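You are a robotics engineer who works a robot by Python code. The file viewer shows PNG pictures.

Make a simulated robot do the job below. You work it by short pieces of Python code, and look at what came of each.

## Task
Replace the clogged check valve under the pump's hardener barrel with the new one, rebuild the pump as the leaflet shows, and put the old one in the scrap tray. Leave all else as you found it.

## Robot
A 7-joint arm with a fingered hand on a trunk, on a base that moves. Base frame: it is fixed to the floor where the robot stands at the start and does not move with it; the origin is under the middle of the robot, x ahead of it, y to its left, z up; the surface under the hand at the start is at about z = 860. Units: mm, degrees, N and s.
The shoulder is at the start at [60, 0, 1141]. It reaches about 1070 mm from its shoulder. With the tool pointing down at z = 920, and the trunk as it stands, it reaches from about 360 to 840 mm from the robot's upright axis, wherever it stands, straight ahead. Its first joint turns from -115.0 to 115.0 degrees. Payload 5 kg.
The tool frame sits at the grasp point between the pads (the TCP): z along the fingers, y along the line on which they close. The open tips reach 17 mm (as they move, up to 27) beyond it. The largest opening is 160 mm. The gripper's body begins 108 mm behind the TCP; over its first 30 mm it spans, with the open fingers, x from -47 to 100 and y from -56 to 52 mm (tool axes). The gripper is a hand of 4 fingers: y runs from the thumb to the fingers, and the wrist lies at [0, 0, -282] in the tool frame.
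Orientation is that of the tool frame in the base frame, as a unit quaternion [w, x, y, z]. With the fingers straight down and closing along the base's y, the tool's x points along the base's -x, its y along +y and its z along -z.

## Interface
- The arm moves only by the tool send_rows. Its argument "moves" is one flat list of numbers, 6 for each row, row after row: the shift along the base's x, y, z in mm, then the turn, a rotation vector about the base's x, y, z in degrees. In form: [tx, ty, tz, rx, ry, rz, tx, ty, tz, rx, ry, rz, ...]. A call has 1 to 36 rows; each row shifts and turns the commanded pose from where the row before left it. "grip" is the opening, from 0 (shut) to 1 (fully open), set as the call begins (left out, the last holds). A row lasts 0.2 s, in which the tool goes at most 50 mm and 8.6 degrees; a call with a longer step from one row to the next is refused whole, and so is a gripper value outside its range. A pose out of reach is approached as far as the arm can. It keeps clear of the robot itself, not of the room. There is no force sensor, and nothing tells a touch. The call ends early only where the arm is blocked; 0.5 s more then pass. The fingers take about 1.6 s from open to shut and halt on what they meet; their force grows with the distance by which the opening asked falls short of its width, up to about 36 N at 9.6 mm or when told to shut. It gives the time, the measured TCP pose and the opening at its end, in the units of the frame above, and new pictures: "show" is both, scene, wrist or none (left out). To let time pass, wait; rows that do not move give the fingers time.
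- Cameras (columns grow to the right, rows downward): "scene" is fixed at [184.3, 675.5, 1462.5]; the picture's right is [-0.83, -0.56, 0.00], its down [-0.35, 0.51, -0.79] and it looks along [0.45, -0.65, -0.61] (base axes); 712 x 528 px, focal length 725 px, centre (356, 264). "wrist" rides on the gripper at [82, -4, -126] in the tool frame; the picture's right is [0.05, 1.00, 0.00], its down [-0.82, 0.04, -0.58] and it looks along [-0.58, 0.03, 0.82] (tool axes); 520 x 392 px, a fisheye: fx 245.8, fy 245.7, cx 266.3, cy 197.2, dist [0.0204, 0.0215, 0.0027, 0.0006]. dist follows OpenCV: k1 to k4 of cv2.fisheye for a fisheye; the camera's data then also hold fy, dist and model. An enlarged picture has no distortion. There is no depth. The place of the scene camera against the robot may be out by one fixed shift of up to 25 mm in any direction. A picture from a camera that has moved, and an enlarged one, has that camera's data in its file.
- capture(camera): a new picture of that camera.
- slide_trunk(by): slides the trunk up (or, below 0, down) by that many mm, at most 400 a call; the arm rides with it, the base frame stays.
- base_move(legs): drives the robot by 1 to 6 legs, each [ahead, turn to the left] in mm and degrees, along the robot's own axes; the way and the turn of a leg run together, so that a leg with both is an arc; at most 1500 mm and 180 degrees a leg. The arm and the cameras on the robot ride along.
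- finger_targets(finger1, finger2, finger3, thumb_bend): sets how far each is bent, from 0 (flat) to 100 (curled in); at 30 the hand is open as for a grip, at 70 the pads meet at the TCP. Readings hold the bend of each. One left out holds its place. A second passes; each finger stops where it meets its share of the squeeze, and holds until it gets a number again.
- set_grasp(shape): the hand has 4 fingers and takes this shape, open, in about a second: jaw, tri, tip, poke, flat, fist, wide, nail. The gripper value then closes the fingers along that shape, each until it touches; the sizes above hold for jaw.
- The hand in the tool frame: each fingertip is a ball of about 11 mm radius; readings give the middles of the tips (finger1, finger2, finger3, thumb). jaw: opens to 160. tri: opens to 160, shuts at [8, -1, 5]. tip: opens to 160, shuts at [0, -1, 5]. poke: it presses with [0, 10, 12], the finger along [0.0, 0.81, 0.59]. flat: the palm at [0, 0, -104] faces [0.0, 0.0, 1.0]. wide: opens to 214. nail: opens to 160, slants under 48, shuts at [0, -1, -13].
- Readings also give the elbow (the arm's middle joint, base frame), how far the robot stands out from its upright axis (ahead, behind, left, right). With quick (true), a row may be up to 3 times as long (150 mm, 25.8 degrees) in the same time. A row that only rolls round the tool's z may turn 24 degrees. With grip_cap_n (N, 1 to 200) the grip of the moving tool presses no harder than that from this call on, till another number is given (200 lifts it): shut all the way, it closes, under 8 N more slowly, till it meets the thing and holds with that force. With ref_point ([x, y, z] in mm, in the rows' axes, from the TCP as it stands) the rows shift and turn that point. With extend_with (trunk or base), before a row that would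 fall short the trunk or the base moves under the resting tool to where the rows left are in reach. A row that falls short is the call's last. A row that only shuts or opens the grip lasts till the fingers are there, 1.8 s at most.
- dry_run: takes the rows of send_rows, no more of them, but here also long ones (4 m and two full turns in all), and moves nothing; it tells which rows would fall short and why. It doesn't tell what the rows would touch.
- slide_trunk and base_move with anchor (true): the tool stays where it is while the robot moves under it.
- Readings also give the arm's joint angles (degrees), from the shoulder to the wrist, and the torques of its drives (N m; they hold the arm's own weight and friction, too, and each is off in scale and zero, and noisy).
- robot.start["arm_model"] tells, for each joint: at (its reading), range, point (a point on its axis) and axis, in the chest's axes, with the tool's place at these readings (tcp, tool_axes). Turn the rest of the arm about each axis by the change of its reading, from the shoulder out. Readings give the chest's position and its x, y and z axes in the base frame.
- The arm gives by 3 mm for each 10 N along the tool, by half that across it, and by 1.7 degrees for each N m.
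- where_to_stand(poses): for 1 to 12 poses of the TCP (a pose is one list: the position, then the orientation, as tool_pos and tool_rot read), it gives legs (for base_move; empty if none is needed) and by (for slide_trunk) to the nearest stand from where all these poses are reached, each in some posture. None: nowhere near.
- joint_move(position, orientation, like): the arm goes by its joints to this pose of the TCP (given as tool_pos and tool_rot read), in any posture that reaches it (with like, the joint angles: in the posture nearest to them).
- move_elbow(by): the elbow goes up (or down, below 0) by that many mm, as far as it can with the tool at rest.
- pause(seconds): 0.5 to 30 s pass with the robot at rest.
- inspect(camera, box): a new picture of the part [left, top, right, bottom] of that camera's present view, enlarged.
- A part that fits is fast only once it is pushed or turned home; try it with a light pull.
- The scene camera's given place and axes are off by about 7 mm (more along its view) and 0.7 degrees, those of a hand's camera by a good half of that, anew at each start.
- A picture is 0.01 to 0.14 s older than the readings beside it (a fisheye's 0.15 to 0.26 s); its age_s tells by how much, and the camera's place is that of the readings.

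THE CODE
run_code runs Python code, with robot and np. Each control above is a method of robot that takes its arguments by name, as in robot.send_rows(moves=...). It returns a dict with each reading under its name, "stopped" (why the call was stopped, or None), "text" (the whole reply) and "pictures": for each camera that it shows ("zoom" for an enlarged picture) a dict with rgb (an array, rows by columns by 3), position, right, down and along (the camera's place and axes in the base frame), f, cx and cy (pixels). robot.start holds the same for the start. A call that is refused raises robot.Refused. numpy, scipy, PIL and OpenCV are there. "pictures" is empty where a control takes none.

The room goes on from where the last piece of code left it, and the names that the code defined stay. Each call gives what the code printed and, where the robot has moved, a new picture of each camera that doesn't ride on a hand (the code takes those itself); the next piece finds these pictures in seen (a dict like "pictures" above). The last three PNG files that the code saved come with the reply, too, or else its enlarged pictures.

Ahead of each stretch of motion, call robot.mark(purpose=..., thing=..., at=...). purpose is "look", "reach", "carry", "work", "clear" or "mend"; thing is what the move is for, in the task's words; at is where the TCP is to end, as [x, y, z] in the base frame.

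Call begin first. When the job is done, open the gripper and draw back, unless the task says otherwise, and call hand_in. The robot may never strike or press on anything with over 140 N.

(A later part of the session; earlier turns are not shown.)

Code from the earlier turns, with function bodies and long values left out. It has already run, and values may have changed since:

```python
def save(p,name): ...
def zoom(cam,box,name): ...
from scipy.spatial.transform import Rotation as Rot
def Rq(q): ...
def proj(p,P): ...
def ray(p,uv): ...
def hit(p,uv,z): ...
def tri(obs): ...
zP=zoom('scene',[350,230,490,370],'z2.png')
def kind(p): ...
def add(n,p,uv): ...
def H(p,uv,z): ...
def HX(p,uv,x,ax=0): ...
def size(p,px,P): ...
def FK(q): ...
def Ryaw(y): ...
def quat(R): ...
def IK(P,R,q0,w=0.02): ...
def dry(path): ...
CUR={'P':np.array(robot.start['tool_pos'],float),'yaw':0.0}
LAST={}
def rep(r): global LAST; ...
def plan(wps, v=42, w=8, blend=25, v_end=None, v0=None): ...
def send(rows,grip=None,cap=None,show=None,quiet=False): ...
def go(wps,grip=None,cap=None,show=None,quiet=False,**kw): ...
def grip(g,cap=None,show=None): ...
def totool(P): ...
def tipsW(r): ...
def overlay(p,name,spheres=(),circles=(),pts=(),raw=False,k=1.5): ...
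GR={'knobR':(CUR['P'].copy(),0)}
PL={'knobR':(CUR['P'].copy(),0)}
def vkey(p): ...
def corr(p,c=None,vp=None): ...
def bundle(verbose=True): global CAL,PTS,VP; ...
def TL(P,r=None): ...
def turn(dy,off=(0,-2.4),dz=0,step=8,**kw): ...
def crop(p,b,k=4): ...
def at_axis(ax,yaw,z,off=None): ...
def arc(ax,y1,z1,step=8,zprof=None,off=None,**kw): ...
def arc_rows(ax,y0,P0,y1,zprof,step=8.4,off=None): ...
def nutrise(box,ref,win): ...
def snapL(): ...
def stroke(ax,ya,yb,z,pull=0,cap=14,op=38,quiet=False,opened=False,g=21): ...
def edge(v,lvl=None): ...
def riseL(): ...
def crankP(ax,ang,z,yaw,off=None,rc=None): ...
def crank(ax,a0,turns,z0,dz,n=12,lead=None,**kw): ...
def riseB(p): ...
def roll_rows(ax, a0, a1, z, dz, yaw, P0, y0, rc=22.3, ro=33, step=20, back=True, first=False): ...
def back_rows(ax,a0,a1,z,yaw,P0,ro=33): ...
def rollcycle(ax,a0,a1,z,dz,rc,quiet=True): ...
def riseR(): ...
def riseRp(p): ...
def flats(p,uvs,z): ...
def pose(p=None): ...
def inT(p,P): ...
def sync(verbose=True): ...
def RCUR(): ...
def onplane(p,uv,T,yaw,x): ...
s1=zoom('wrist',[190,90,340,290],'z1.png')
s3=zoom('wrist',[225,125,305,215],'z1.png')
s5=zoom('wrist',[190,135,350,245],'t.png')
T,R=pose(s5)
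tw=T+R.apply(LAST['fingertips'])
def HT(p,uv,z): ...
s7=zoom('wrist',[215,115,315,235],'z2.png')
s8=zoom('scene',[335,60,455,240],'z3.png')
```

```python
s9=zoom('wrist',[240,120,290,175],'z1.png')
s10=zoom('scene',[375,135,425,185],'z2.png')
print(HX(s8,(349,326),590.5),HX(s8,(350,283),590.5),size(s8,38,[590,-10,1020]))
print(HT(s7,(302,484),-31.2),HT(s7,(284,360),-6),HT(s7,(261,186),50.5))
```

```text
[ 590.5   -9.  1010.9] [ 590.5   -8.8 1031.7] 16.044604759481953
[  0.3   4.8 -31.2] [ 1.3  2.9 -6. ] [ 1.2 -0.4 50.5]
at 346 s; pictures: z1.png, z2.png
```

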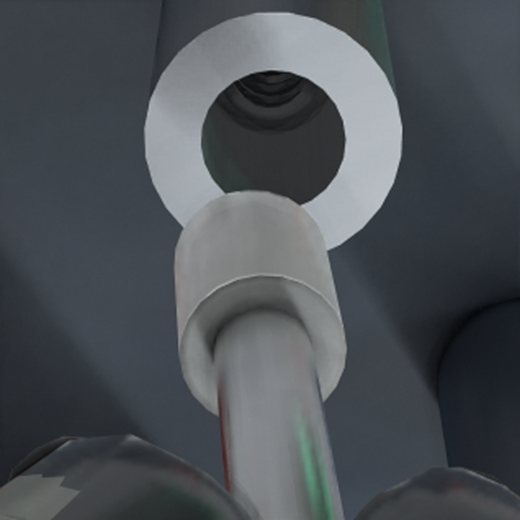

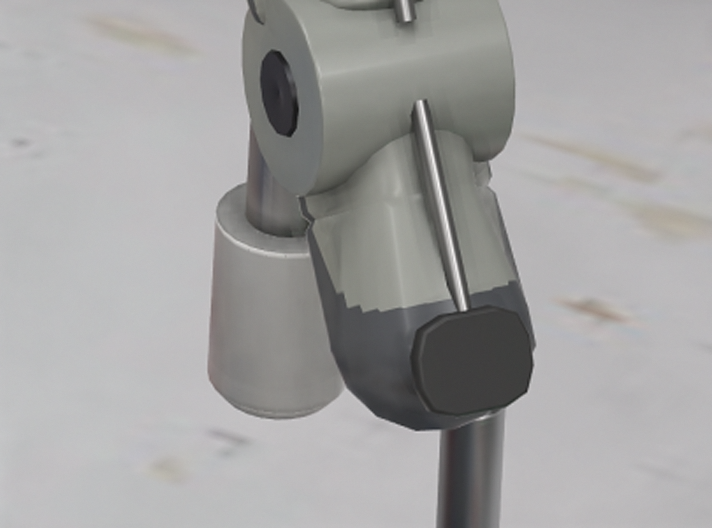

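```python
CUR['a']=0.;CUR['b']=0.
def Rof(y,a=0,b=0): return Ryaw(y)*Rot.from_euler('y',b,degrees=True)*Rot.from_euler('x',a,degrees=True)
def RCUR(): return Rof(CUR['yaw'],CUR['a'],CUR['b'])
def state(): return np.r_[CUR['P'],CUR['yaw'],CUR['a'],CUR['b']]
def rep(r):
    global LAST
    LAST=r
    e=np.array(r['tool_pos'])-CUR['P']
    rv=np.degrees((Rq(r['tool_rot'])*RCUR().inv()).as_rotvec())
    print('t',r['time'],'stop',r['stopped'],'pos',r['tool_pos'],'err',e,'rot err',np.round(rv,2).tolist(),'gap',r['finger_gap'])
    print('   tips',r['fingertips'],'q',r['joint angles'],'tau',r['joint torques'])
    return r
def plan(wps,v=42,w=8,blend=25,v_end=None,v0=None):
    pts=[state()]
    for wp in wps:
        s=pts[-1].copy();s[:3]=wp[0];s[3:3+len(wp)-1]=wp[1:];pts.append(s)
    dense=[pts[0]]
    for i in range(1,len(pts)-1):
        a,b,c=pts[i-1],pts[i],pts[i+1]
        la=np.linalg.norm((b-a)[:3]);lc=np.linalg.norm((c-b)[:3])
        rr=min(blend,la/2,lc/2)
        p0=b+(a-b)*rr/max(la,1e-6);p2=b+(c-b)*rr/max(lc,1e-6)
        for t in np.linspace(0,1,9): dense.append((1-t)**2*p0+2*t*(1-t)*b+t*t*p2)
    dense.append(pts[-1]);dense=np.array(dense)
    d=np.diff(dense,axis=0)
    s=np.r_[0,np.cumsum(np.maximum(np.linalg.norm(d[:,:3],axis=1)/v,np.linalg.norm(d[:,3:],axis=1)/w)+1e-9)]
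    L=s[-1];a0=(v0 or v*0.35)/v;a1=(v_end or v*0.25)/v;n=1
    while True:
        sp=np.array([min(1,a0*1.7**i,a1*1.7**(n-1-i)) for i in range(n)])
        if sp.sum()>=L: break
        n+=1
    ss=np.r_[0,np.cumsum(sp/sp.sum()*L)]
    out=np.c_[tuple(np.interp(ss,s,dense[:,k]) for k in range(6))]
    return np.diff(out,axis=0)
def tomoves(rows,s):
    mv=[];s=s.copy()
    for a in rows:
        a=np.r_[a,np.zeros(6-len(a))];s2=s+a
        rv=np.degrees((Rof(*s2[3:])*Rof(*s[3:]).inv()).as_rotvec())
        mv+=[float(v) for v in a[:3]]+[float(v) if abs(v)>1e-9 else 0. for v in rv];s=s2
    return mv,s
def send(rows,grip=None,cap=None,show=None,quiet=False):
    r=None
    for k in range(0,len(rows),36):
        mv,s=tomoves(rows[k:k+36],state());kw={}
        if grip is not None and k==0: kw['grip']=float(grip)/160
        if cap is not None: kw['grip_cap_n']=cap
        if show and k+36>=len(rows): kw['show']=show
        r=robot.send_rows(moves=mv,**kw)
        CUR['P']=s[:3];CUR['yaw'],CUR['a'],CUR['b']=s[3:]
        if r['stopped']:
            print('STOPPED',r['text']);rep(r);raise RuntimeError('stopped')
    if not quiet: rep(r)
    else: globals()['LAST']=r
    return r
def dry(wps):
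    pts=[state()]
    for wp in wps:
        s=pts[-1].copy();s[:3]=wp[0];s[3:3+len(wp)-1]=wp[1:];pts.append(s)
    mv,_=tomoves(np.diff(np.array(pts),axis=0),state());print(robot.dry_run(moves=mv)['text'])
HEAD=np.array([1.0,-1.8,72.5])
def tcp_for(pt,off,y,a=0,b=0): return np.array(pt,float)-Rof(y,a,b).apply(off)
p=tcp_for([687.1,277.5,897],HEAD,55,-3.6)
print(p,Rof(55,-3.6).apply([0.01,-0.063,1]))
r=go([([589,-5,1140],55,-1),([610,130,1140],55,-2),(p+[0,0,90],55,-3.6),(p,55,-3.6)],v=32,v0=7,v_end=4,blend=35)
s9=zoom('wrist',[235,105,305,185],'z1.png')
s10=zoom('scene',[145,290,235,380],'z2.png')
```

```text
[689.9 276.7 969.5] [-0. -0. -1.]
t 349.9 stop None pos [688.2, 277.6, 969.6] err [-1.7  0.9  0.1] rot err [-0.17, 0.11, -0.07] gap 5.7
   tips [[30.2, 95.0, 3.9], [-0.5, 13.9, 6.9], [-29.6, 102.6, 1.9], [0.1, -13.8, 4.8]] q [7.9, 67.9, 70.4, 63.6, -89.1, 101.2, -126.4] tau [-0.46, -29.42, 11.59, -7.4, 0.42, 0.36, -0.19]
at 350 s; pictures: scene, z1.png, z2.png
```

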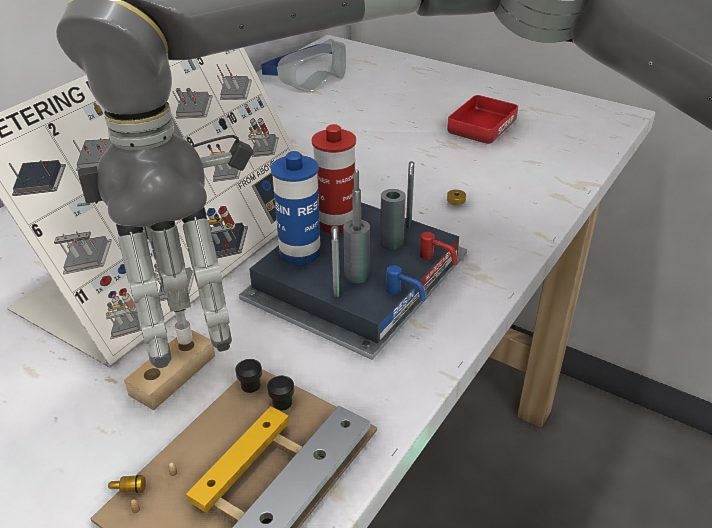

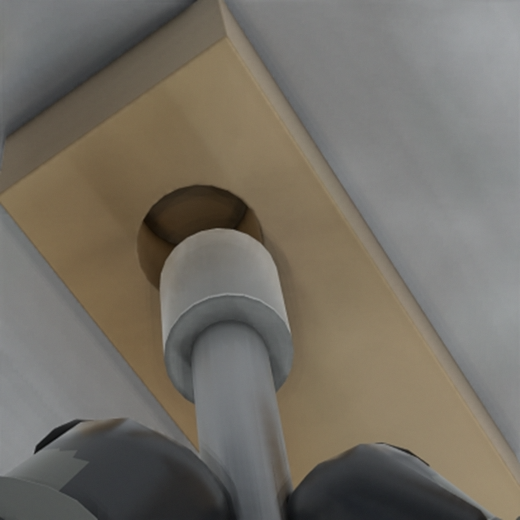

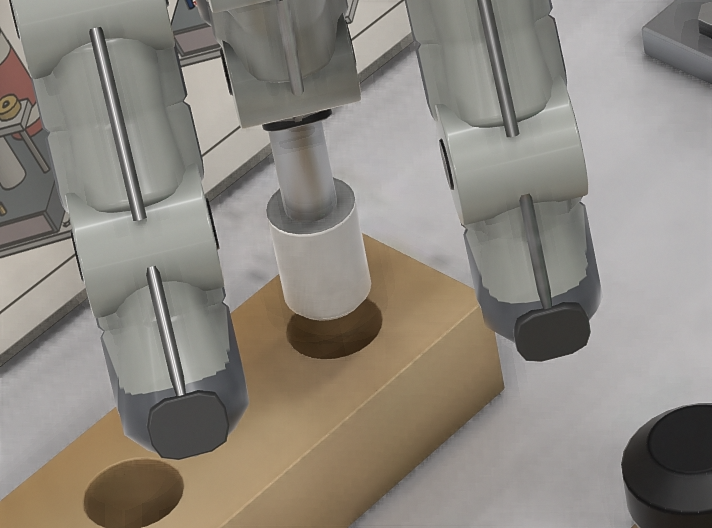

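```python
def T2(a,uva,b,uvb):
    X,e=tri([(corr(a),uva),(corr(b),uvb)]);return X,e
hd,e=T2(s9,(228.5,349),s10,(311,206));print('head top',hd,e)
hb,e=T2(s9,(219,276),s10,(328,292));print('head bottom',hb,e)
ho,e=T2(s9,(200,243),s10,(334,327));print('hole',ho,e)
overlay(s9,'z1.png',circles=[(hd,8.1),(hb,8.1),(ho,9.4)],k=1.5)
overlay(s10,'z2.png',circles=[(hd,8.1),(hb,8.1),(ho,9.4)],k=1.5)
```

```text
head top [686.  277.6 919.8] [0.5, 0.5]
head bottom [685.9 277.6 897.2] [0.7, 0.7]
hole [687.7 276.4 885.8] [0.8, 0.8]
at 350 s; pictures: z1.png, z2.png
```

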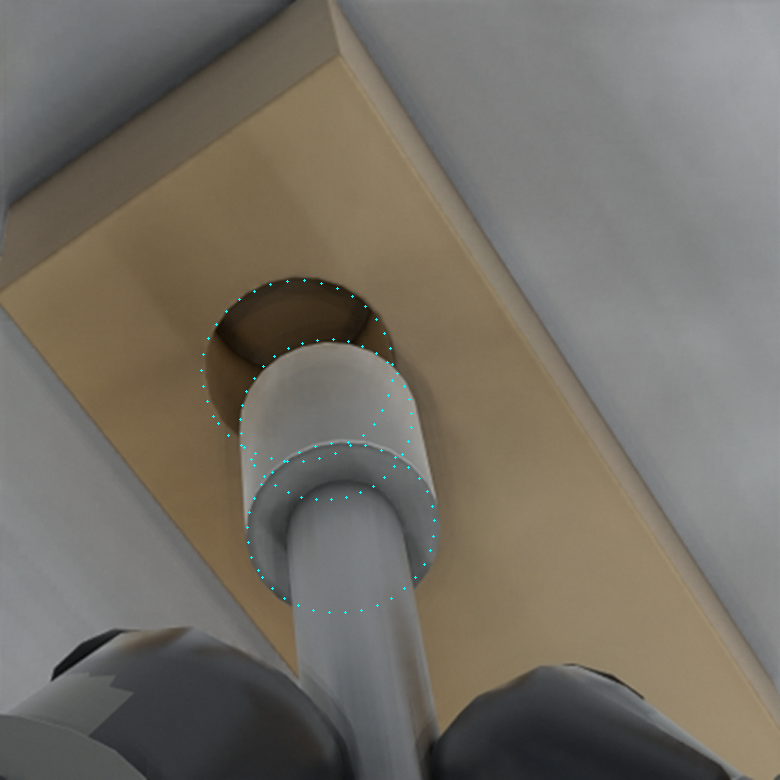

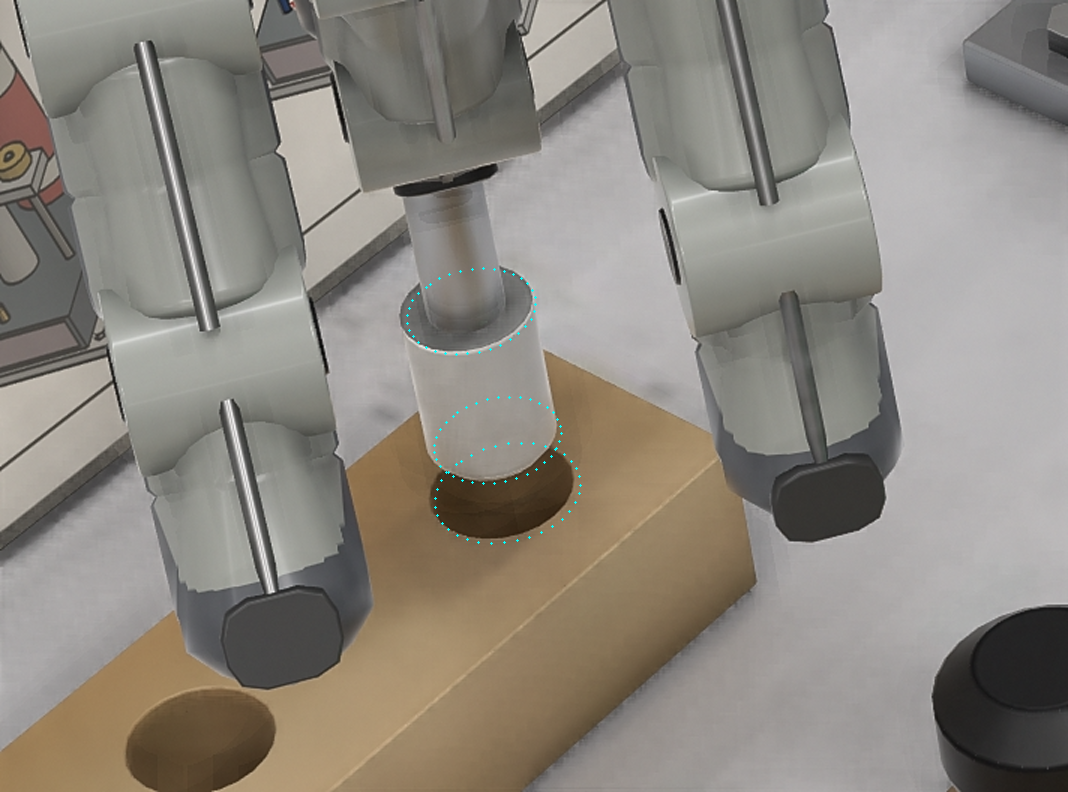

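```python
p=CUR['P']+[1.7,-1.1,0]
r=go([(p+[0,0,-5],55),(p+[0,0,-29],55)],v=5,v0=3,v_end=2,blend=2)
s9=zoom('wrist',[235,105,305,185],'z1.png')
s10=zoom('scene',[145,290,235,380],'z2.png')
```

```text
t 351.7 stop None pos [691.0, 275.5, 938.3] err [-0.6 -0.1 -2.2] rot err [-0.17, 0.11, -0.07] gap 5.7
   tips [[30.2, 95.0, 3.9], [-0.5, 13.9, 6.9], [-29.6, 102.6, 1.9], [0.1, -13.8, 4.8]] q [8.0, 70.3, 70.3, 64.0, -90.2, 99.1, -125.1] tau [0.42, -30.1, 11.32, -6.84, 0.36, 0.4, -0.21]
at 352 s; pictures: scene, z1.png, z2.png
```

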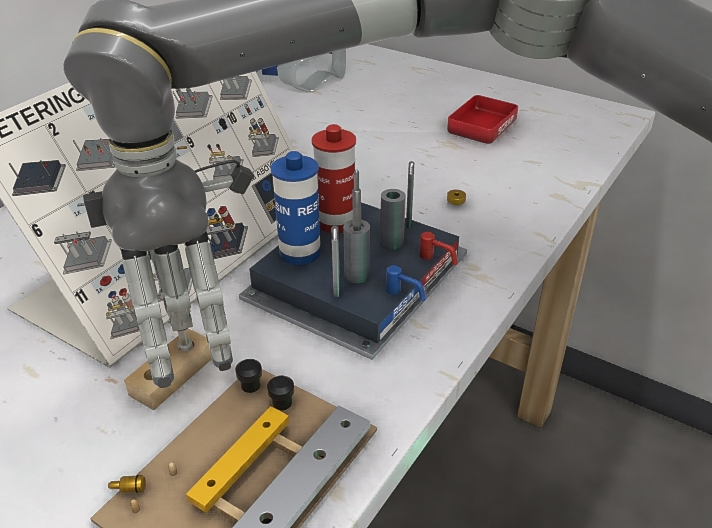

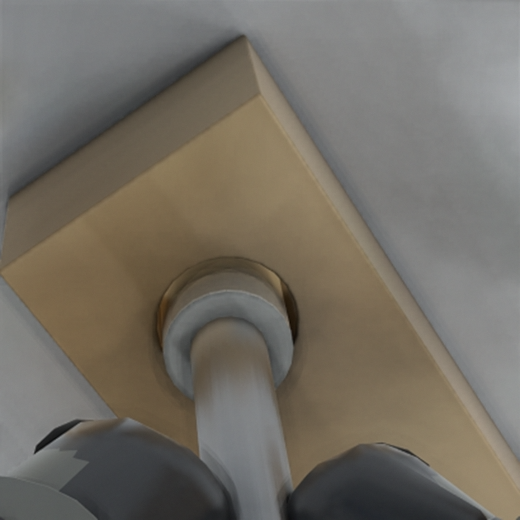

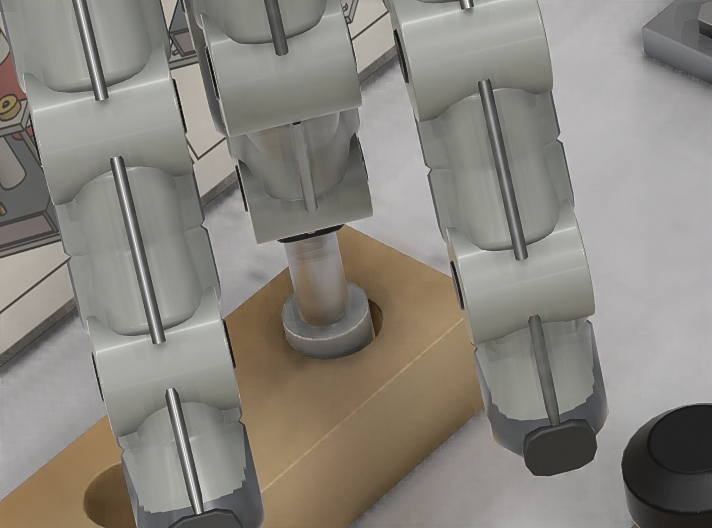

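```python
r=send(np.array([[0,0,-1.5,0],[0,0,-1.2,0],[0,0,-0.8,0]]))
PL['piston']=state()
s10=zoom('scene',[145,290,235,380],'z1.png')
robot.mark(purpose='clear',thing='hardener piston',at=[691,275.6,1000])
r=grip(30)
s11=zoom('wrist',[215,115,315,235],'z2.png')
```

```text
t 352.4 stop None pos [690.5, 277.9, 937.1] err [-1.1  2.3  0.1] rot err [-0.17, 0.11, -0.07] gap 5.7
   tips [[30.2, 95.0, 3.9], [-0.5, 13.9, 6.9], [-29.6, 102.6, 1.9], [0.1, -13.8, 4.8]] q [8.0, 70.5, 70.2, 64.0, -90.2, 98.9, -125.0] tau [-0.56, -29.67, 12.0, -7.58, 0.44, 0.35, -0.23]
t 353.9 stop None pos [690.1, 277.9, 936.7] err [-1.5  2.3 -0.3] rot err [-0.01, 0.06, -0.07] gap 30.2
   tips [[30.6, 122.4, -12.8], [0.5, 25.9, 5.3], [-29.3, 121.2, -12.5], [0.1, -27.3, 5.1]] q [8.0, 70.5, 70.3, 64.1, -90.2, 98.8, -124.9] tau [0.0, -30.06, 11.13, -6.57, 0.38, 0.35, -0.22]
at 354 s; pictures: scene, z1.png, z2.png
```

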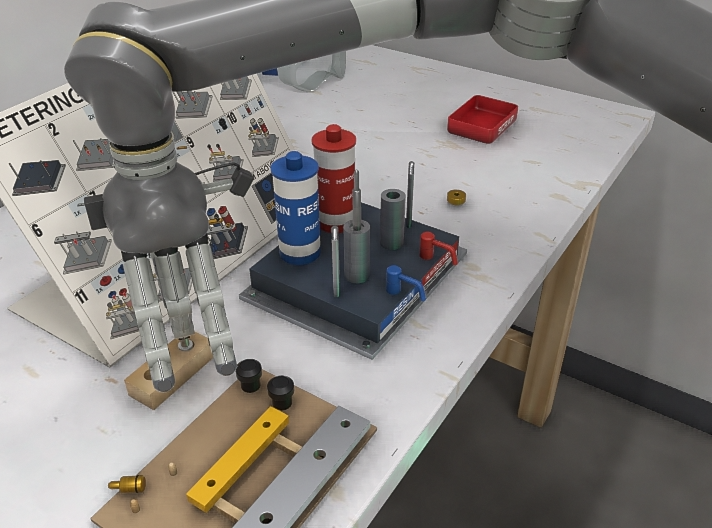

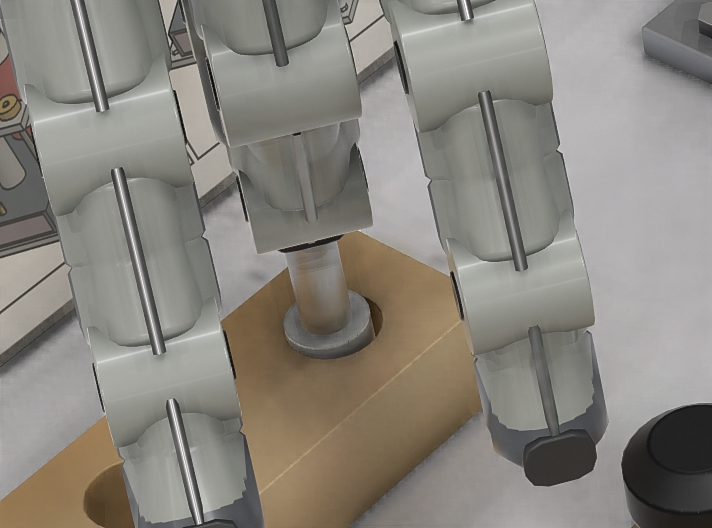

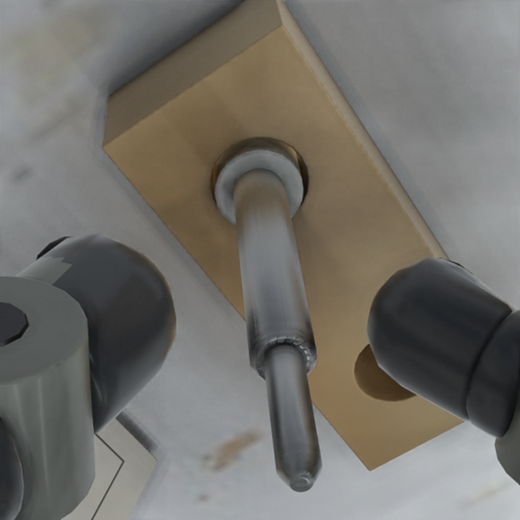

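```python
sync()
r=go([(CUR['P']+[2,-1.5,50],55,-3.6)],v=22,v0=6,v_end=22,quiet=True)
robot.mark(purpose='reach',thing='hardener barrel',at=[588.3,-10.5,969])
BAR=np.array([588.6,-10.9]);OFF=np.array([0.6,-0.8,0])
p=at_axis(BAR,55,1000)
r=go([([680,260,1090],55,-3),([590,0,1100],55,-2),(p+[0,0,60],55,-2),(p,55,-2)],grip=46,v0=22,v_end=4,blend=30)
s1=zoom('wrist',[200,90,330,240],'z1.png')
```

```text
sync [-0.3  0.7  0.3]
t 358.5 stop None pos [587.7, -10.0, 1000.3] err [-0.6 -0.1  0.3] rot err [0.1, 0.18, 0.03] gap 46.0
   tips [[29.8, 125.1, -15.3], [0.0, 33.8, 6.6], [-29.3, 122.3, -11.3], [0.4, -35.4, 4.6]] q [54.9, 57.5, 82.9, 101.4, -84.9, 93.9, -132.5] tau [-0.23, -20.69, 12.59, -7.63, 0.25, 0.42, -0.21]
at 359 s; pictures: scene, z1.png
```

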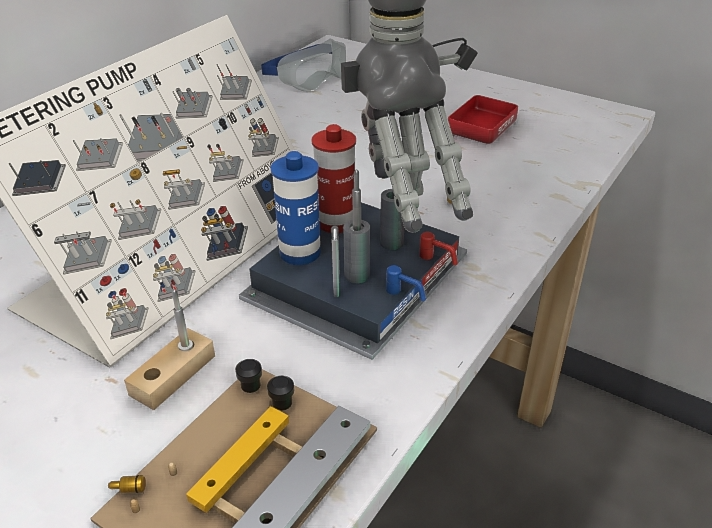

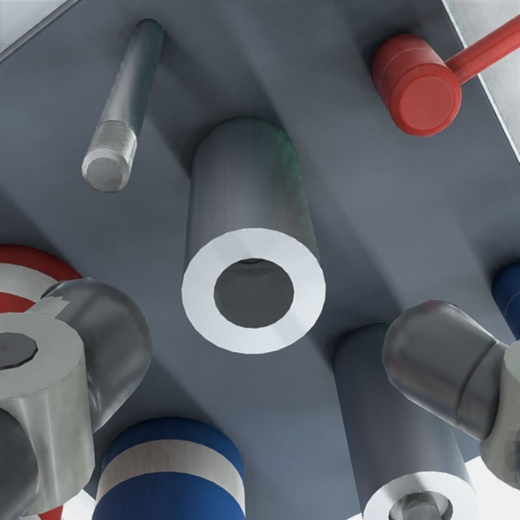

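```python
P=H(s1,(253.5,292),976);print(P,inT(s1,P),pose(s1)[0],CUR['P'])
T,R=pose(s1);d=P-T;d[2]=0
want=-(RCUR().apply([0.8,-0.3,5]));print(d,want)
p=CUR['P']+np.r_[(d+want)[:2],0];p[2]=969;print(p)
r=go([(p,55)],v=10,v0=6,v_end=2,cap=20)
r=rep(robot.finger_targets(finger1=0,finger3=0,finger2=72,thumb_bend=72));print(r['bend'])
GR['barrel']=state()
s2=zoom('wrist',[200,90,330,240],'z1.png')
```

```text
[588.2 -12.1 976. ] [ 2.2 -2.1 24.2] [ 588.6   -9.7 1000.3] [ 588.3   -9.9 1000. ]
[-0.3 -2.5  0. ] [0.4 0.7 5. ]
[588.3 -11.7 969. ]
t 360.0 stop None pos [587.6, -13.2, 969.8] err [-0.7 -1.5  0.8] rot err [0.1, 0.18, 0.03] gap 46.0
   tips [[29.8, 125.1, -15.3], [0.0, 33.8, 6.6], [-29.3, 122.3, -11.3], [0.4, -35.4, 4.6]] q [54.6, 60.1, 81.1, 102.9, -86.9, 91.1, -130.1] tau [-0.05, -20.15, 12.14, -6.63, 0.23, 0.26, -0.23]
t 361.2 stop None pos [587.9, -11.5, 969.4] err [-0.4  0.2  0.4] rot err [0.11, -0.08, 0.02] gap 134.2
   tips [[30.1, 125.8, -16.0], [0.5, 29.4, 9.2], [-29.3, 122.3, -11.3], [0.3, -17.7, 4.2]] q [54.6, 60.1, 81.1, 102.9, -86.8, 91.2, -130.1] tau [-0.96, -19.24, 12.24, -6.8, 0.62, 0.55, -0.23]
[0.0, 60.0, 3.0, 68.0]
at 361 s; pictures: scene, z1.png
```

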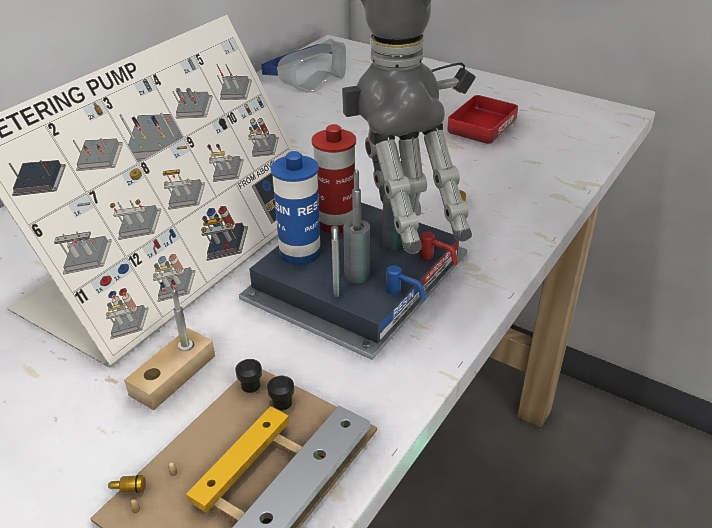

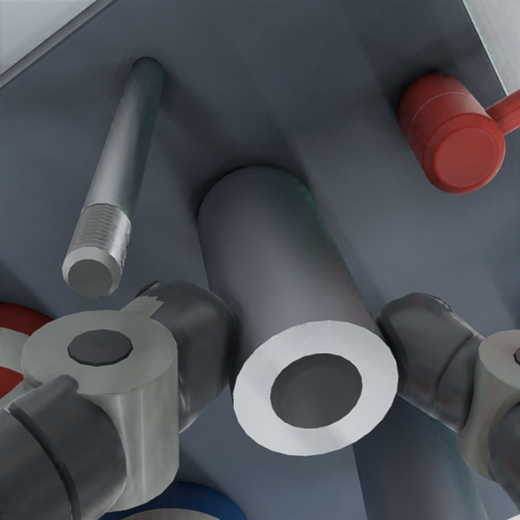

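```python
robot.mark(purpose='mend',thing='hardener barrel',at=[588.3,-11.7,969])
r=grip(46)
s2=zoom('wrist',[200,90,330,240],'z1.png')
P=H(s2,(258,385),976)
s4=zoom('scene',[368,175,418,255],'z2.png')
```

```text
t 362.1 stop None pos [588.9, -12.3, 968.7] err [ 0.6 -0.6 -0.3] rot err [0.16, 0.08, -0.08] gap 18.9
   tips [[29.1, 122.1, -11.9], [0.1, 32.3, 8.7], [-30.1, 122.4, -12.6], [-0.7, -20.2, 5.5]] q [54.6, 60.1, 81.1, 102.9, -86.8, 91.1, -130.1] tau [-1.06, -19.61, 12.76, -7.37, 0.36, 0.37, -0.23]
at 362 s; pictures: scene, z1.png, z2.png
```

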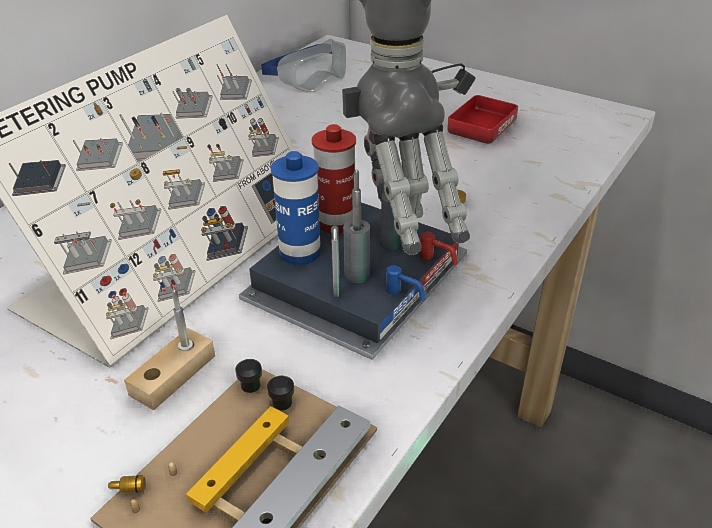

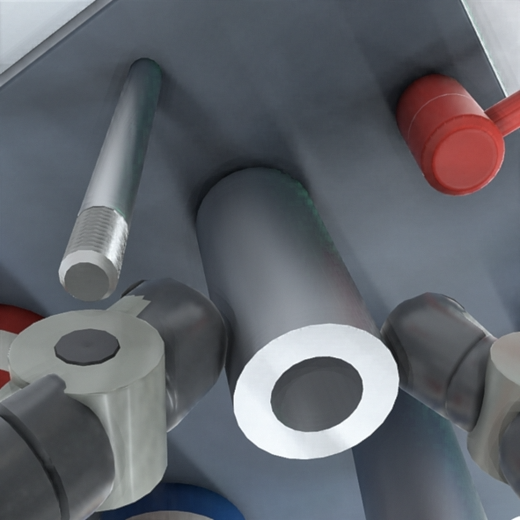

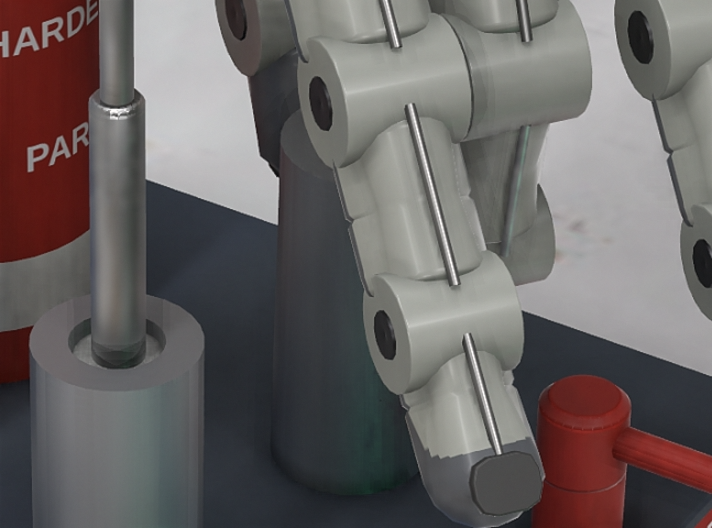

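```python
r=rep(robot.pause(seconds=1.0));print(r['bend'])
s2=zoom('wrist',[200,90,330,240],'z1.png')
s4=zoom('scene',[368,175,418,255],'z2.png')
```

```text
t 363.4 stop None pos [588.9, -12.3, 968.5] err [ 0.6 -0.6 -0.5] rot err [0.16, 0.08, -0.08] gap 45.8
   tips [[29.8, 124.2, -14.7], [-0.1, 34.0, 5.4], [-29.9, 125.0, -14.6], [-0.3, -35.9, 4.9]] q [54.6, 60.1, 81.1, 103.0, -86.8, 91.1, -130.1] tau [-0.51, -20.69, 12.79, -6.76, 0.32, 0.36, -0.37]
[1.0, 58.0, 1.0, 59.0]
at 363 s; pictures: scene, z1.png, z2.png
```

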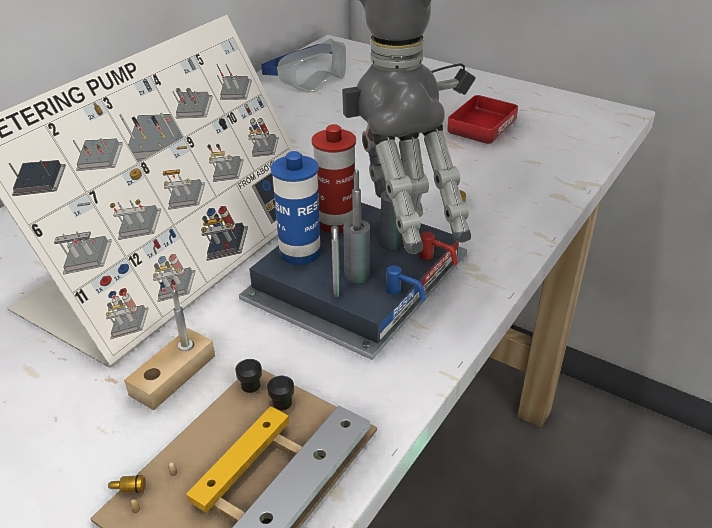

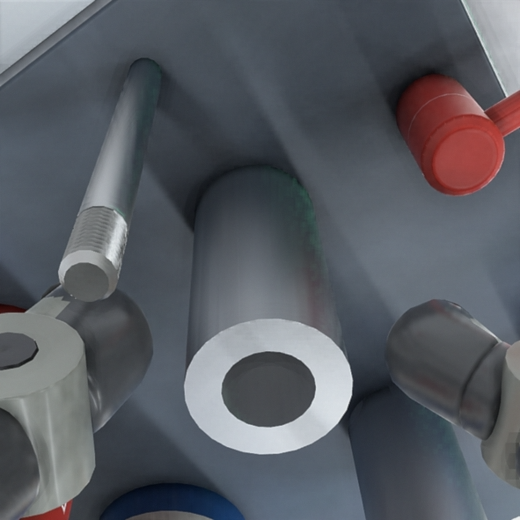

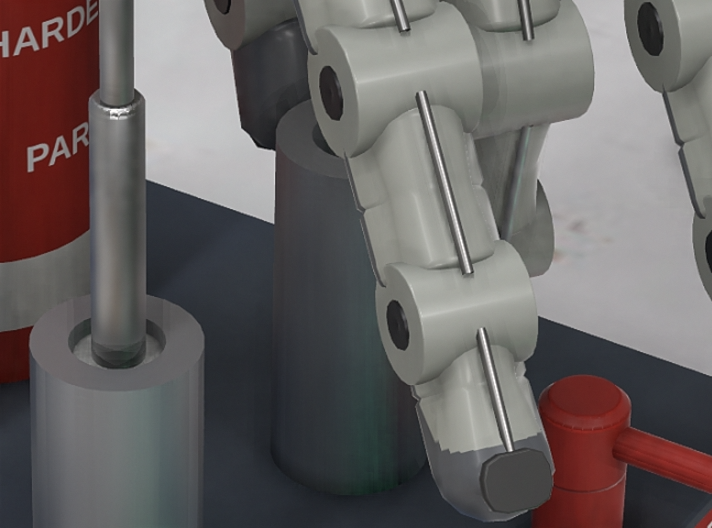

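```python
P=H(s2,(268.5,388),976);print(P,inT(s2,P))
robot.mark(purpose='reach',thing='hardener barrel',at=[588.3,-11.7,969])
r=grip(18,cap=18)
GR['barrel']=state()
s2=zoom('wrist',[200,90,330,240],'z1.png')
robot.mark(purpose='carry',thing='hardener barrel',at=[660,-200,929])
r=go([(CUR['P']+[0,0,62],55)],v=9,v0=2,v_end=6)
s3=zoom('wrist',[200,90,330,240],'z2.png')
s4=zoom('scene',[350,140,450,270],'z3.png')
```

```text
[589.  -10.9 976. ] [-1.1  1.1 -6.1]
t 364.6 stop None pos [587.8, -12.4, 968.2] err [-0.5 -0.7 -0.8] rot err [0.16, 0.08, -0.08] gap 28.4
   tips [[29.4, 108.5, -3.6], [0.2, 22.1, 5.7], [-29.8, 108.9, -2.7], [-0.5, -25.2, 3.0]] q [54.6, 60.2, 81.0, 103.0, -86.9, 91.1, -130.0] tau [-0.33, -20.7, 12.88, -7.78, 0.35, 0.44, -0.23]
t 366.8 stop None pos [588.4, -12.0, 1031.7] err [ 0.1 -0.3  0.7] rot err [0.16, 0.08, -0.08] gap 28.4
   tips [[29.8, 98.4, 3.5], [0.2, 22.1, 5.7], [-31.0, 94.5, 4.4], [-0.5, -25.2, 3.0]] q [55.4, 55.3, 84.7, 99.6, -83.5, 96.8, -135.2] tau [-0.89, -19.81, 11.74, -8.7, 0.34, 0.52, -0.27]
at 367 s; pictures: scene, z1.png, z2.png, z3.png
```

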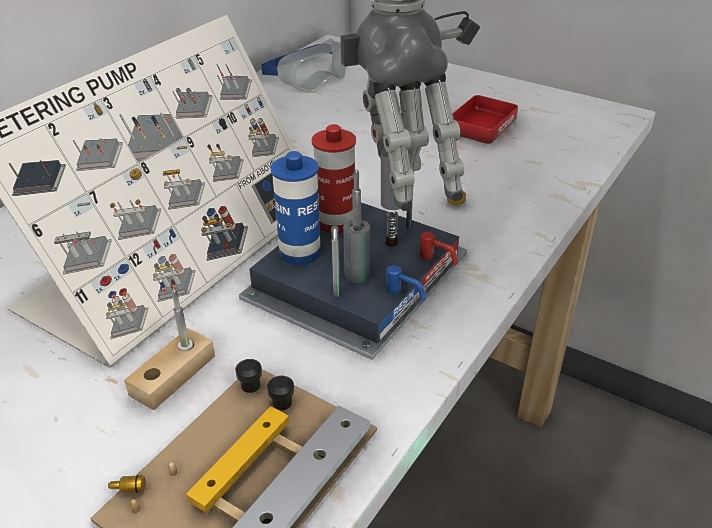

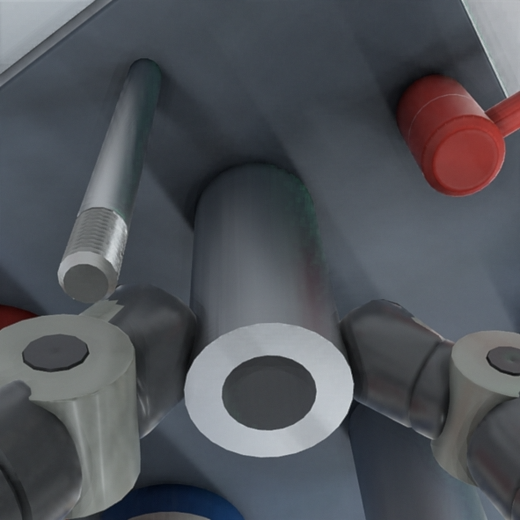

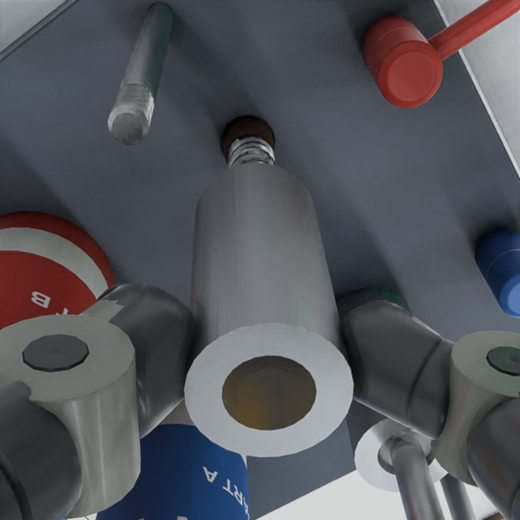

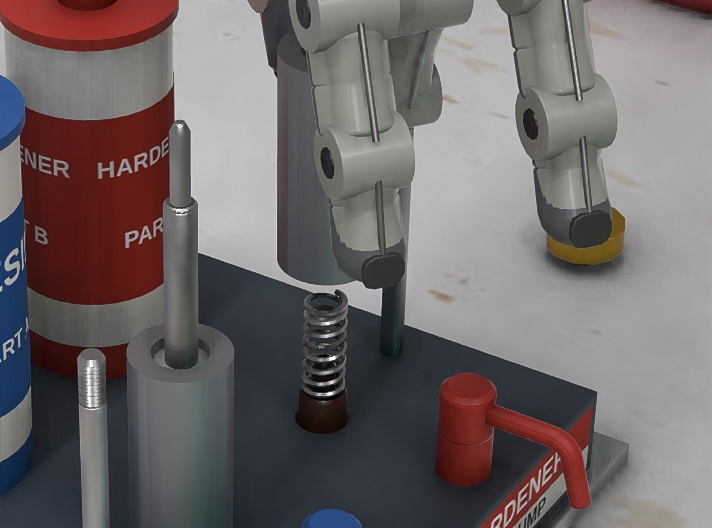

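```python
sv=zoom('scene',[370,200,415,260],'z1.png')
print('hole',HX(s4,(322,415),589),'valve top',HX(s4,(324,388),589),'spring top',HX(s4,(327,299),589),size(s4,44,[589,-11,930]),size(s4,50,[589,-11,910]))
r=go([([595,-15,1090],55),([660,-170,1070],55),([660,-200,1000],55),([660,-200,937],55)],v=30,v0=7,v_end=4,blend=35)
s3=zoom('wrist',[200,90,330,240],'z2.png')
s5=zoom('scene',[385,120,475,210],'z3.png')
```

```text
hole [589.   -9.4 902. ] valve top [589.  -10.1 912.5] spring top [589.  -10.3 947.3] 14.24121026136258 16.390571152486718
t 370.5 stop None pos [660.1, -200.0, 938.2] err [0.1 0.  1.2] rot err [-0.05, -0.03, 0.03] gap 28.4
   tips [[29.8, 98.4, 3.5], [0.2, 22.1, 5.7], [-31.0, 94.5, 4.4], [-0.5, -25.2, 3.0]] q [57.2, 66.3, 72.1, 80.4, -90.0, 94.7, -157.4] tau [-0.43, -26.53, 12.87, -7.2, 0.35, 0.45, -0.29]
at 370 s; pictures: scene, z1.png, z2.png, z3.png
```

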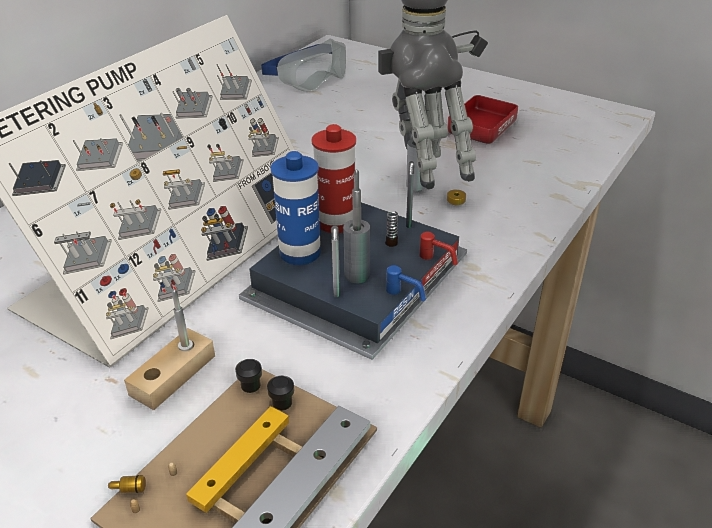

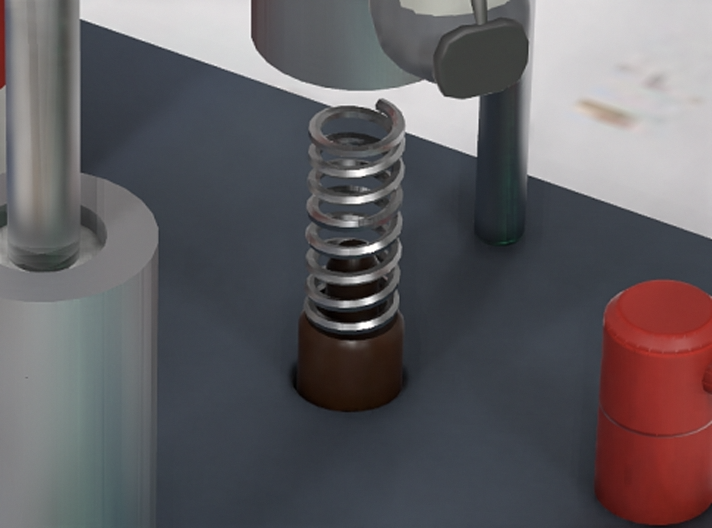

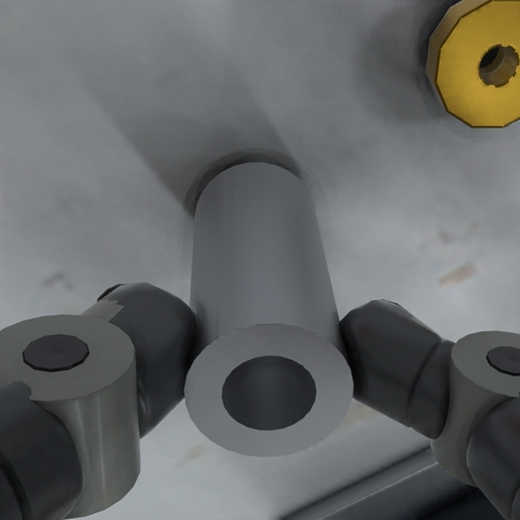

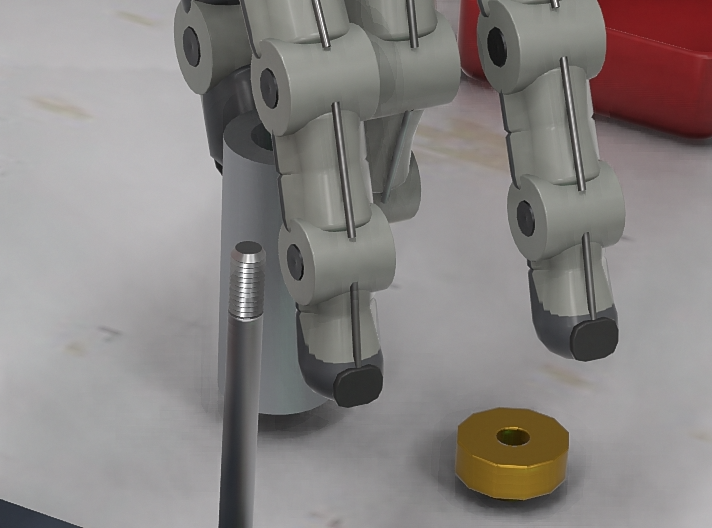

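```python
r=go([([660,-200,928.2],55)],v=4,v0=4,v_end=1.2)
PL['barrel']=state()
robot.mark(purpose='clear',thing='hardener barrel',at=[660,-200,1000])
r=grip(46)
s3=zoom('wrist',[200,90,330,240],'z1.png')
```

```text
t 371.6 stop None pos [659.8, -201.1, 928.6] err [-0.2 -1.1  0.4] rot err [-0.05, -0.03, 0.03] gap 28.4
   tips [[29.8, 98.4, 3.5], [0.2, 22.1, 5.7], [-31.0, 94.5, 4.4], [-0.5, -25.2, 3.0]] q [57.2, 66.9, 71.6, 80.7, -90.1, 93.7, -156.9] tau [-0.35, -26.9, 13.23, -6.72, 0.25, 0.39, -0.24]
t 373.1 stop None pos [659.7, -201.0, 929.0] err [-0.3 -1.   0.8] rot err [-0.05, -0.03, 0.03] gap 46.3
   tips [[30.1, 119.8, -9.1], [-0.2, 32.7, 6.1], [-30.1, 122.8, -12.9], [0.0, -34.7, 3.7]] q [57.2, 66.9, 71.6, 80.7, -90.1, 93.8, -156.9] tau [-0.53, -26.35, 11.7, -6.63, 0.32, 0.36, -0.21]
at 373 s; pictures: scene, z1.png
```

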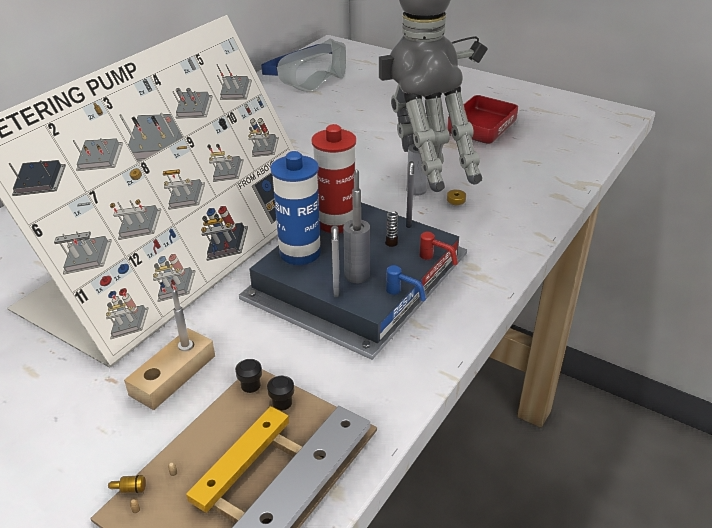

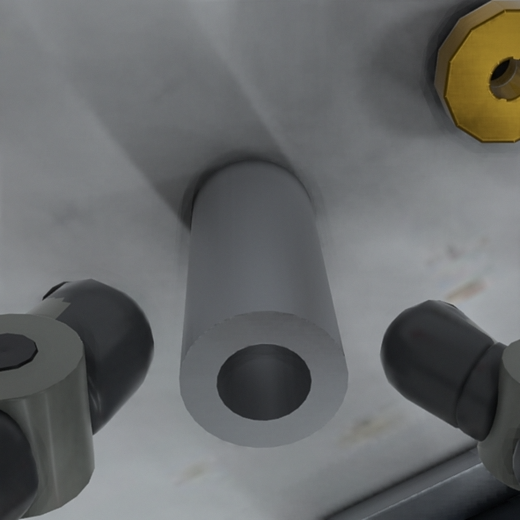

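```python
print([HX(zP,uv,72,1) for uv in [(285,178),(350,203),(369,262)]],size(zP,23,[510,72,920]),size(zP,56,[535,72,920]))
print([HX(zP,uv,-12.5,1) for uv in [(407,46),(474,70),(489,128)]])
print(H(zP,(258,148),933.5),H(zP,(385,20),933.5))
def seg(a,b,r,n=8): return [(np.array(a)*(1-t)+np.array(b)*t,r) for t in np.linspace(0,1,n)]
def obstacles():
    O=[]
    for y in (72,-12.5):
        x=534.8 if y>0 else 536.8
        O+=[(c,r,'spout') for c,r in seg([x,y,903],[x,y,927],9,8)]+[(c,r,'spout') for c,r in seg([x+4.5*np.cos(a) ,y+4.5*np.sin(a),929],[x+4.5*np.cos(a),y+4.5*np.sin(a),929],4.5,1) for a in [0]] if False else [(c,r,'spout') for c,r in seg([x,y,903],[x,y,926],9,8)]
        O+=[(np.array([x+5*np.cos(a),y+5*np.sin(a),929.5]),4,'spout') for a in np.linspace(0,6.28,12)]
        O+=[(c,r,'pipe') for c,r in seg([x-9,y,925],[x-36,y-.7,922],3.8,12)+seg([x-36,y-.7,922],[x-44,y-1,902],3.8,8)]
    O+=[(c,r,'tie') for c,r in seg([590.3,-55.7,903],[590.3,-55.7,998],4,35)]
    O+=[(c,r,'tieL') for c,r in seg([586.4,120.3,903],[586.4,120.3,998],4,35)]
    O+=[(c,r,'resinbarrel') for c,r in seg([587,74.5,903],[587,74.5,968],16,15)]
    O+=[(c,r,'resinrod') for c,r in seg([587,74.5,976],[587,74.5,1050],5,25)]
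    for c0 in ([678.3,-7.3],[676,78]):
        for z in np.arange(906,1031,6):
            O+=[(np.array([c0[0]+24.5*np.cos(a),c0[1]+24.5*np.sin(a),min(z,1026.5)]),4.3 if z>1020 else 3,'res') for a in np.linspace(0,6.28,40)]
        O+=[(c,r,'res') for c,r in seg(c0+[1030],c0+[1040],9.5,3)]
    return O
OB=obstacles();OC=np.array([o[0] for o in OB]);OR=np.array([o[1] for o in OB])
def handpts(gap,idle):
    S=[]
    def chain(x,pts,r,hw,name):
        for a,b in zip(pts[:-1],pts[1:]):
            for c,_ in seg([x,*a],[x,*b],r,6): S.append((c,r,name))
        for j in pts[1:-1]:
            for dx in (-hw+6,0,hw-6):
                for a in np.linspace(0,6.28,9)[:-1]: S.append((np.array([x+dx,j[0]+6*np.cos(a),j[1]+6*np.sin(a)]),6.5,name))
    t=np.interp(gap,[0,22,50],[-12,-24,-38]);j3=np.interp(gap,[0,22,50],[-27,-35,-45]);j2=np.interp(gap,[0,22,50],[-55,-60,-66])
    chain(0,[(t,4),(j3,-18),(j2,-53),(-40,-104)],12,14.5,'thumb')
    f=np.interp(gap,[0,22,50],[10.5,21,35]);j3=np.interp(gap,[0,22,50],[28,36,45]);j2=np.interp(gap,[0,22,50],[46,51,56])
    chain(0,[(f,6),(j3,-17),(j2,-53),(42,-104)],11,14.5,'f2')
    tip={2:[(124.5,-15),(108,-38),(80,-63),(42,-104)],12:[(111,-3),(100,-28),(76,-60),(42,-104)],24:[(95,4.5),(90,-22),(72,-57),(42,-104)]}[idle]
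    for x in (-30,30): chain(x,tip,10.6,14.5,'idle%d'%x)
    for x in np.linspace(-32,32,5):
        for y in np.linspace(-41,37,5): S.append((np.array([x,y,-121]),15,'palm'))
    return S
def clearance(P,R,gap,idle):
    S=handpts(gap,idle);C=P+R.apply(np.array([s[0] for s in S]));r=np.array([s[1] for s in S])
    D=np.linalg.norm(C[:,None]-OC[None],axis=2)-r[:,None]-OR[None]
    i,j=np.unravel_index(D.argmin(),D.shape);return round(D[i,j],1),S[i][2],OB[j][2]
for y in list(range(20,100,5))+list(range(-160,-90,10)):
    print(y,[clearance(np.array([589,-10.5,926]),Rof(y,-3.6),g,i) for g,i in [(6,24),(14,12),(22,2)]])
```

```text
[array([524.8,  72. , 924.9]), array([500.8,  72. , 925.5]), array([492.7,  72. , 905. ])] 7.314951609625409 18.040829232097607
[array([528.2, -12.5, 924.8]), array([502.4, -12.5, 925.3]), array([494.9, -12.5, 903.9])]
[534.5  73.1 933.5] [536.2 -10.6 933.5]
20 [(np.float64(-23.7), 'idle-30', 'resinbarrel'), (np.float64(-17.8), 'idle-30', 'resinbarrel'), (np.float64(-12.4), 'idle-30', 'resinrod')]
25 [(np.float64(-21.7), 'idle-30', 'resinbarrel'), (np.float64(-15.1), 'idle-30', 'resinbarrel'), (np.float64(-11.0), 'idle-30', 'resinrod')]
30 [(np.float64(-14.4), 'idle-30', 'resinbarrel'), (np.float64(-9.6), 'idle-30', 'resinbarrel'), (np.float64(-8.9), 'idle-30', 'resinrod')]
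35 [(np.float64(-8.0), 'idle-30', 'resinbarrel'), (np.float64(-3.7), 'idle-30', 'resinbarrel'), (np.float64(-2.9), 'idle-30', 'resinrod')]
40 [(np.float64(-2.5), 'idle-30', 'resinbarrel'), (np.float64(0.5), 'idle-30', 'resinbarrel'), (np.float64(3.6), 'idle-30', 'resinrod')]
45 [(np.float64(-9.4), 'idle-30', 'spout'), (np.float64(-0.8), 'idle-30', 'spout'), (np.float64(2.0), 'palm', 'res')]
50 [(np.float64(-17.3), 'idle-30', 'spout'), (np.float64(-1.7), 'idle-30', 'spout'), (np.float64(0.9), 'palm', 'res')]
55 [(np.float64(-12.1), 'idle-30', 'spout'), (np.float64(-1.0), 'idle-30', 'pipe'), (np.float64(0.3), 'palm', 'res')]
60 [(np.float64(-5.0), 'idle-30', 'pipe'), (np.float64(-1.5), 'idle-30', 'pipe'), (np.float64(0.2), 'palm', 'res')]
65 [(np.float64(0.6), 'palm', 'res'), (np.float64(0.6), 'palm', 'res'), (np.float64(0.3), 'thumb', 'res')]
70 [(np.float64(-2.7), 'thumb', 'res'), (np.float64(-3.6), 'thumb', 'res'), (np.float64(-4.6), 'thumb', 'res')]
75 [(np.float64(-5.9), 'thumb', 'res'), (np.float64(-6.6), 'thumb', 'res'), (np.float64(-8.0), 'thumb', 'res')]
80 [(np.float64(-7.9), 'thumb', 'res'), (np.float64(-8.1), 'thumb', 'res'), (np.float64(-8.0), 'thumb', 'res')]
85 [(np.float64(-7.8), 'thumb', 'res'), (np.float64(-9.2), 'thumb', 'res'), (np.float64(-10.2), 'thumb', 'res')]
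90 [(np.float64(-8.9), 'thumb', 'res'), (np.float64(-10.4), 'thumb', 'res'), (np.float64(-11.4), 'thumb', 'res')]
95 [(np.float64(-8.9), 'thumb', 'res'), (np.float64(-10.4), 'thumb', 'res'), (np.float64(-11.5), 'thumb', 'res')]
-160 [(np.float64(-4.6), 'f2', 'tie'), (np.float64(-4.6), 'f2', 'tie'), (np.float64(-4.7), 'f2', 'tie')]
-150 [(np.float64(2.5), 'f2', 'tie'), (np.float64(2.5), 'f2', 'tie'), (np.float64(2.5), 'f2', 'tie')]
-140 [(np.float64(-0.6), 'idle30', 'res'), (np.float64(-0.1), 'idle30', 'res'), (np.float64(1.8), 'idle30', 'res')]
-130 [(np.float64(-7.9), 'idle30', 'res'), (np.float64(-8.4), 'idle30', 'res'), (np.float64(-8.1), 'idle30', 'res')]
-120 [(np.float64(-11.4), 'idle30', 'res'), (np.float64(-12.9), 'idle30', 'res'), (np.float64(-11.6), 'idle30', 'res')]
-110 [(np.float64(-10.2), 'idle30', 'res'), (np.float64(-12.0), 'idle30', 'res'), (np.float64(-11.7), 'idle30', 'res')]
-100 [(np.float64(-10.1), 'idle30', 'res'), (np.float64(-12.1), 'idle30', 'res'), (np.float64(-13.1), 'idle30', 'res')]
at 373 s; pictures: none, as the robot has not moved
```

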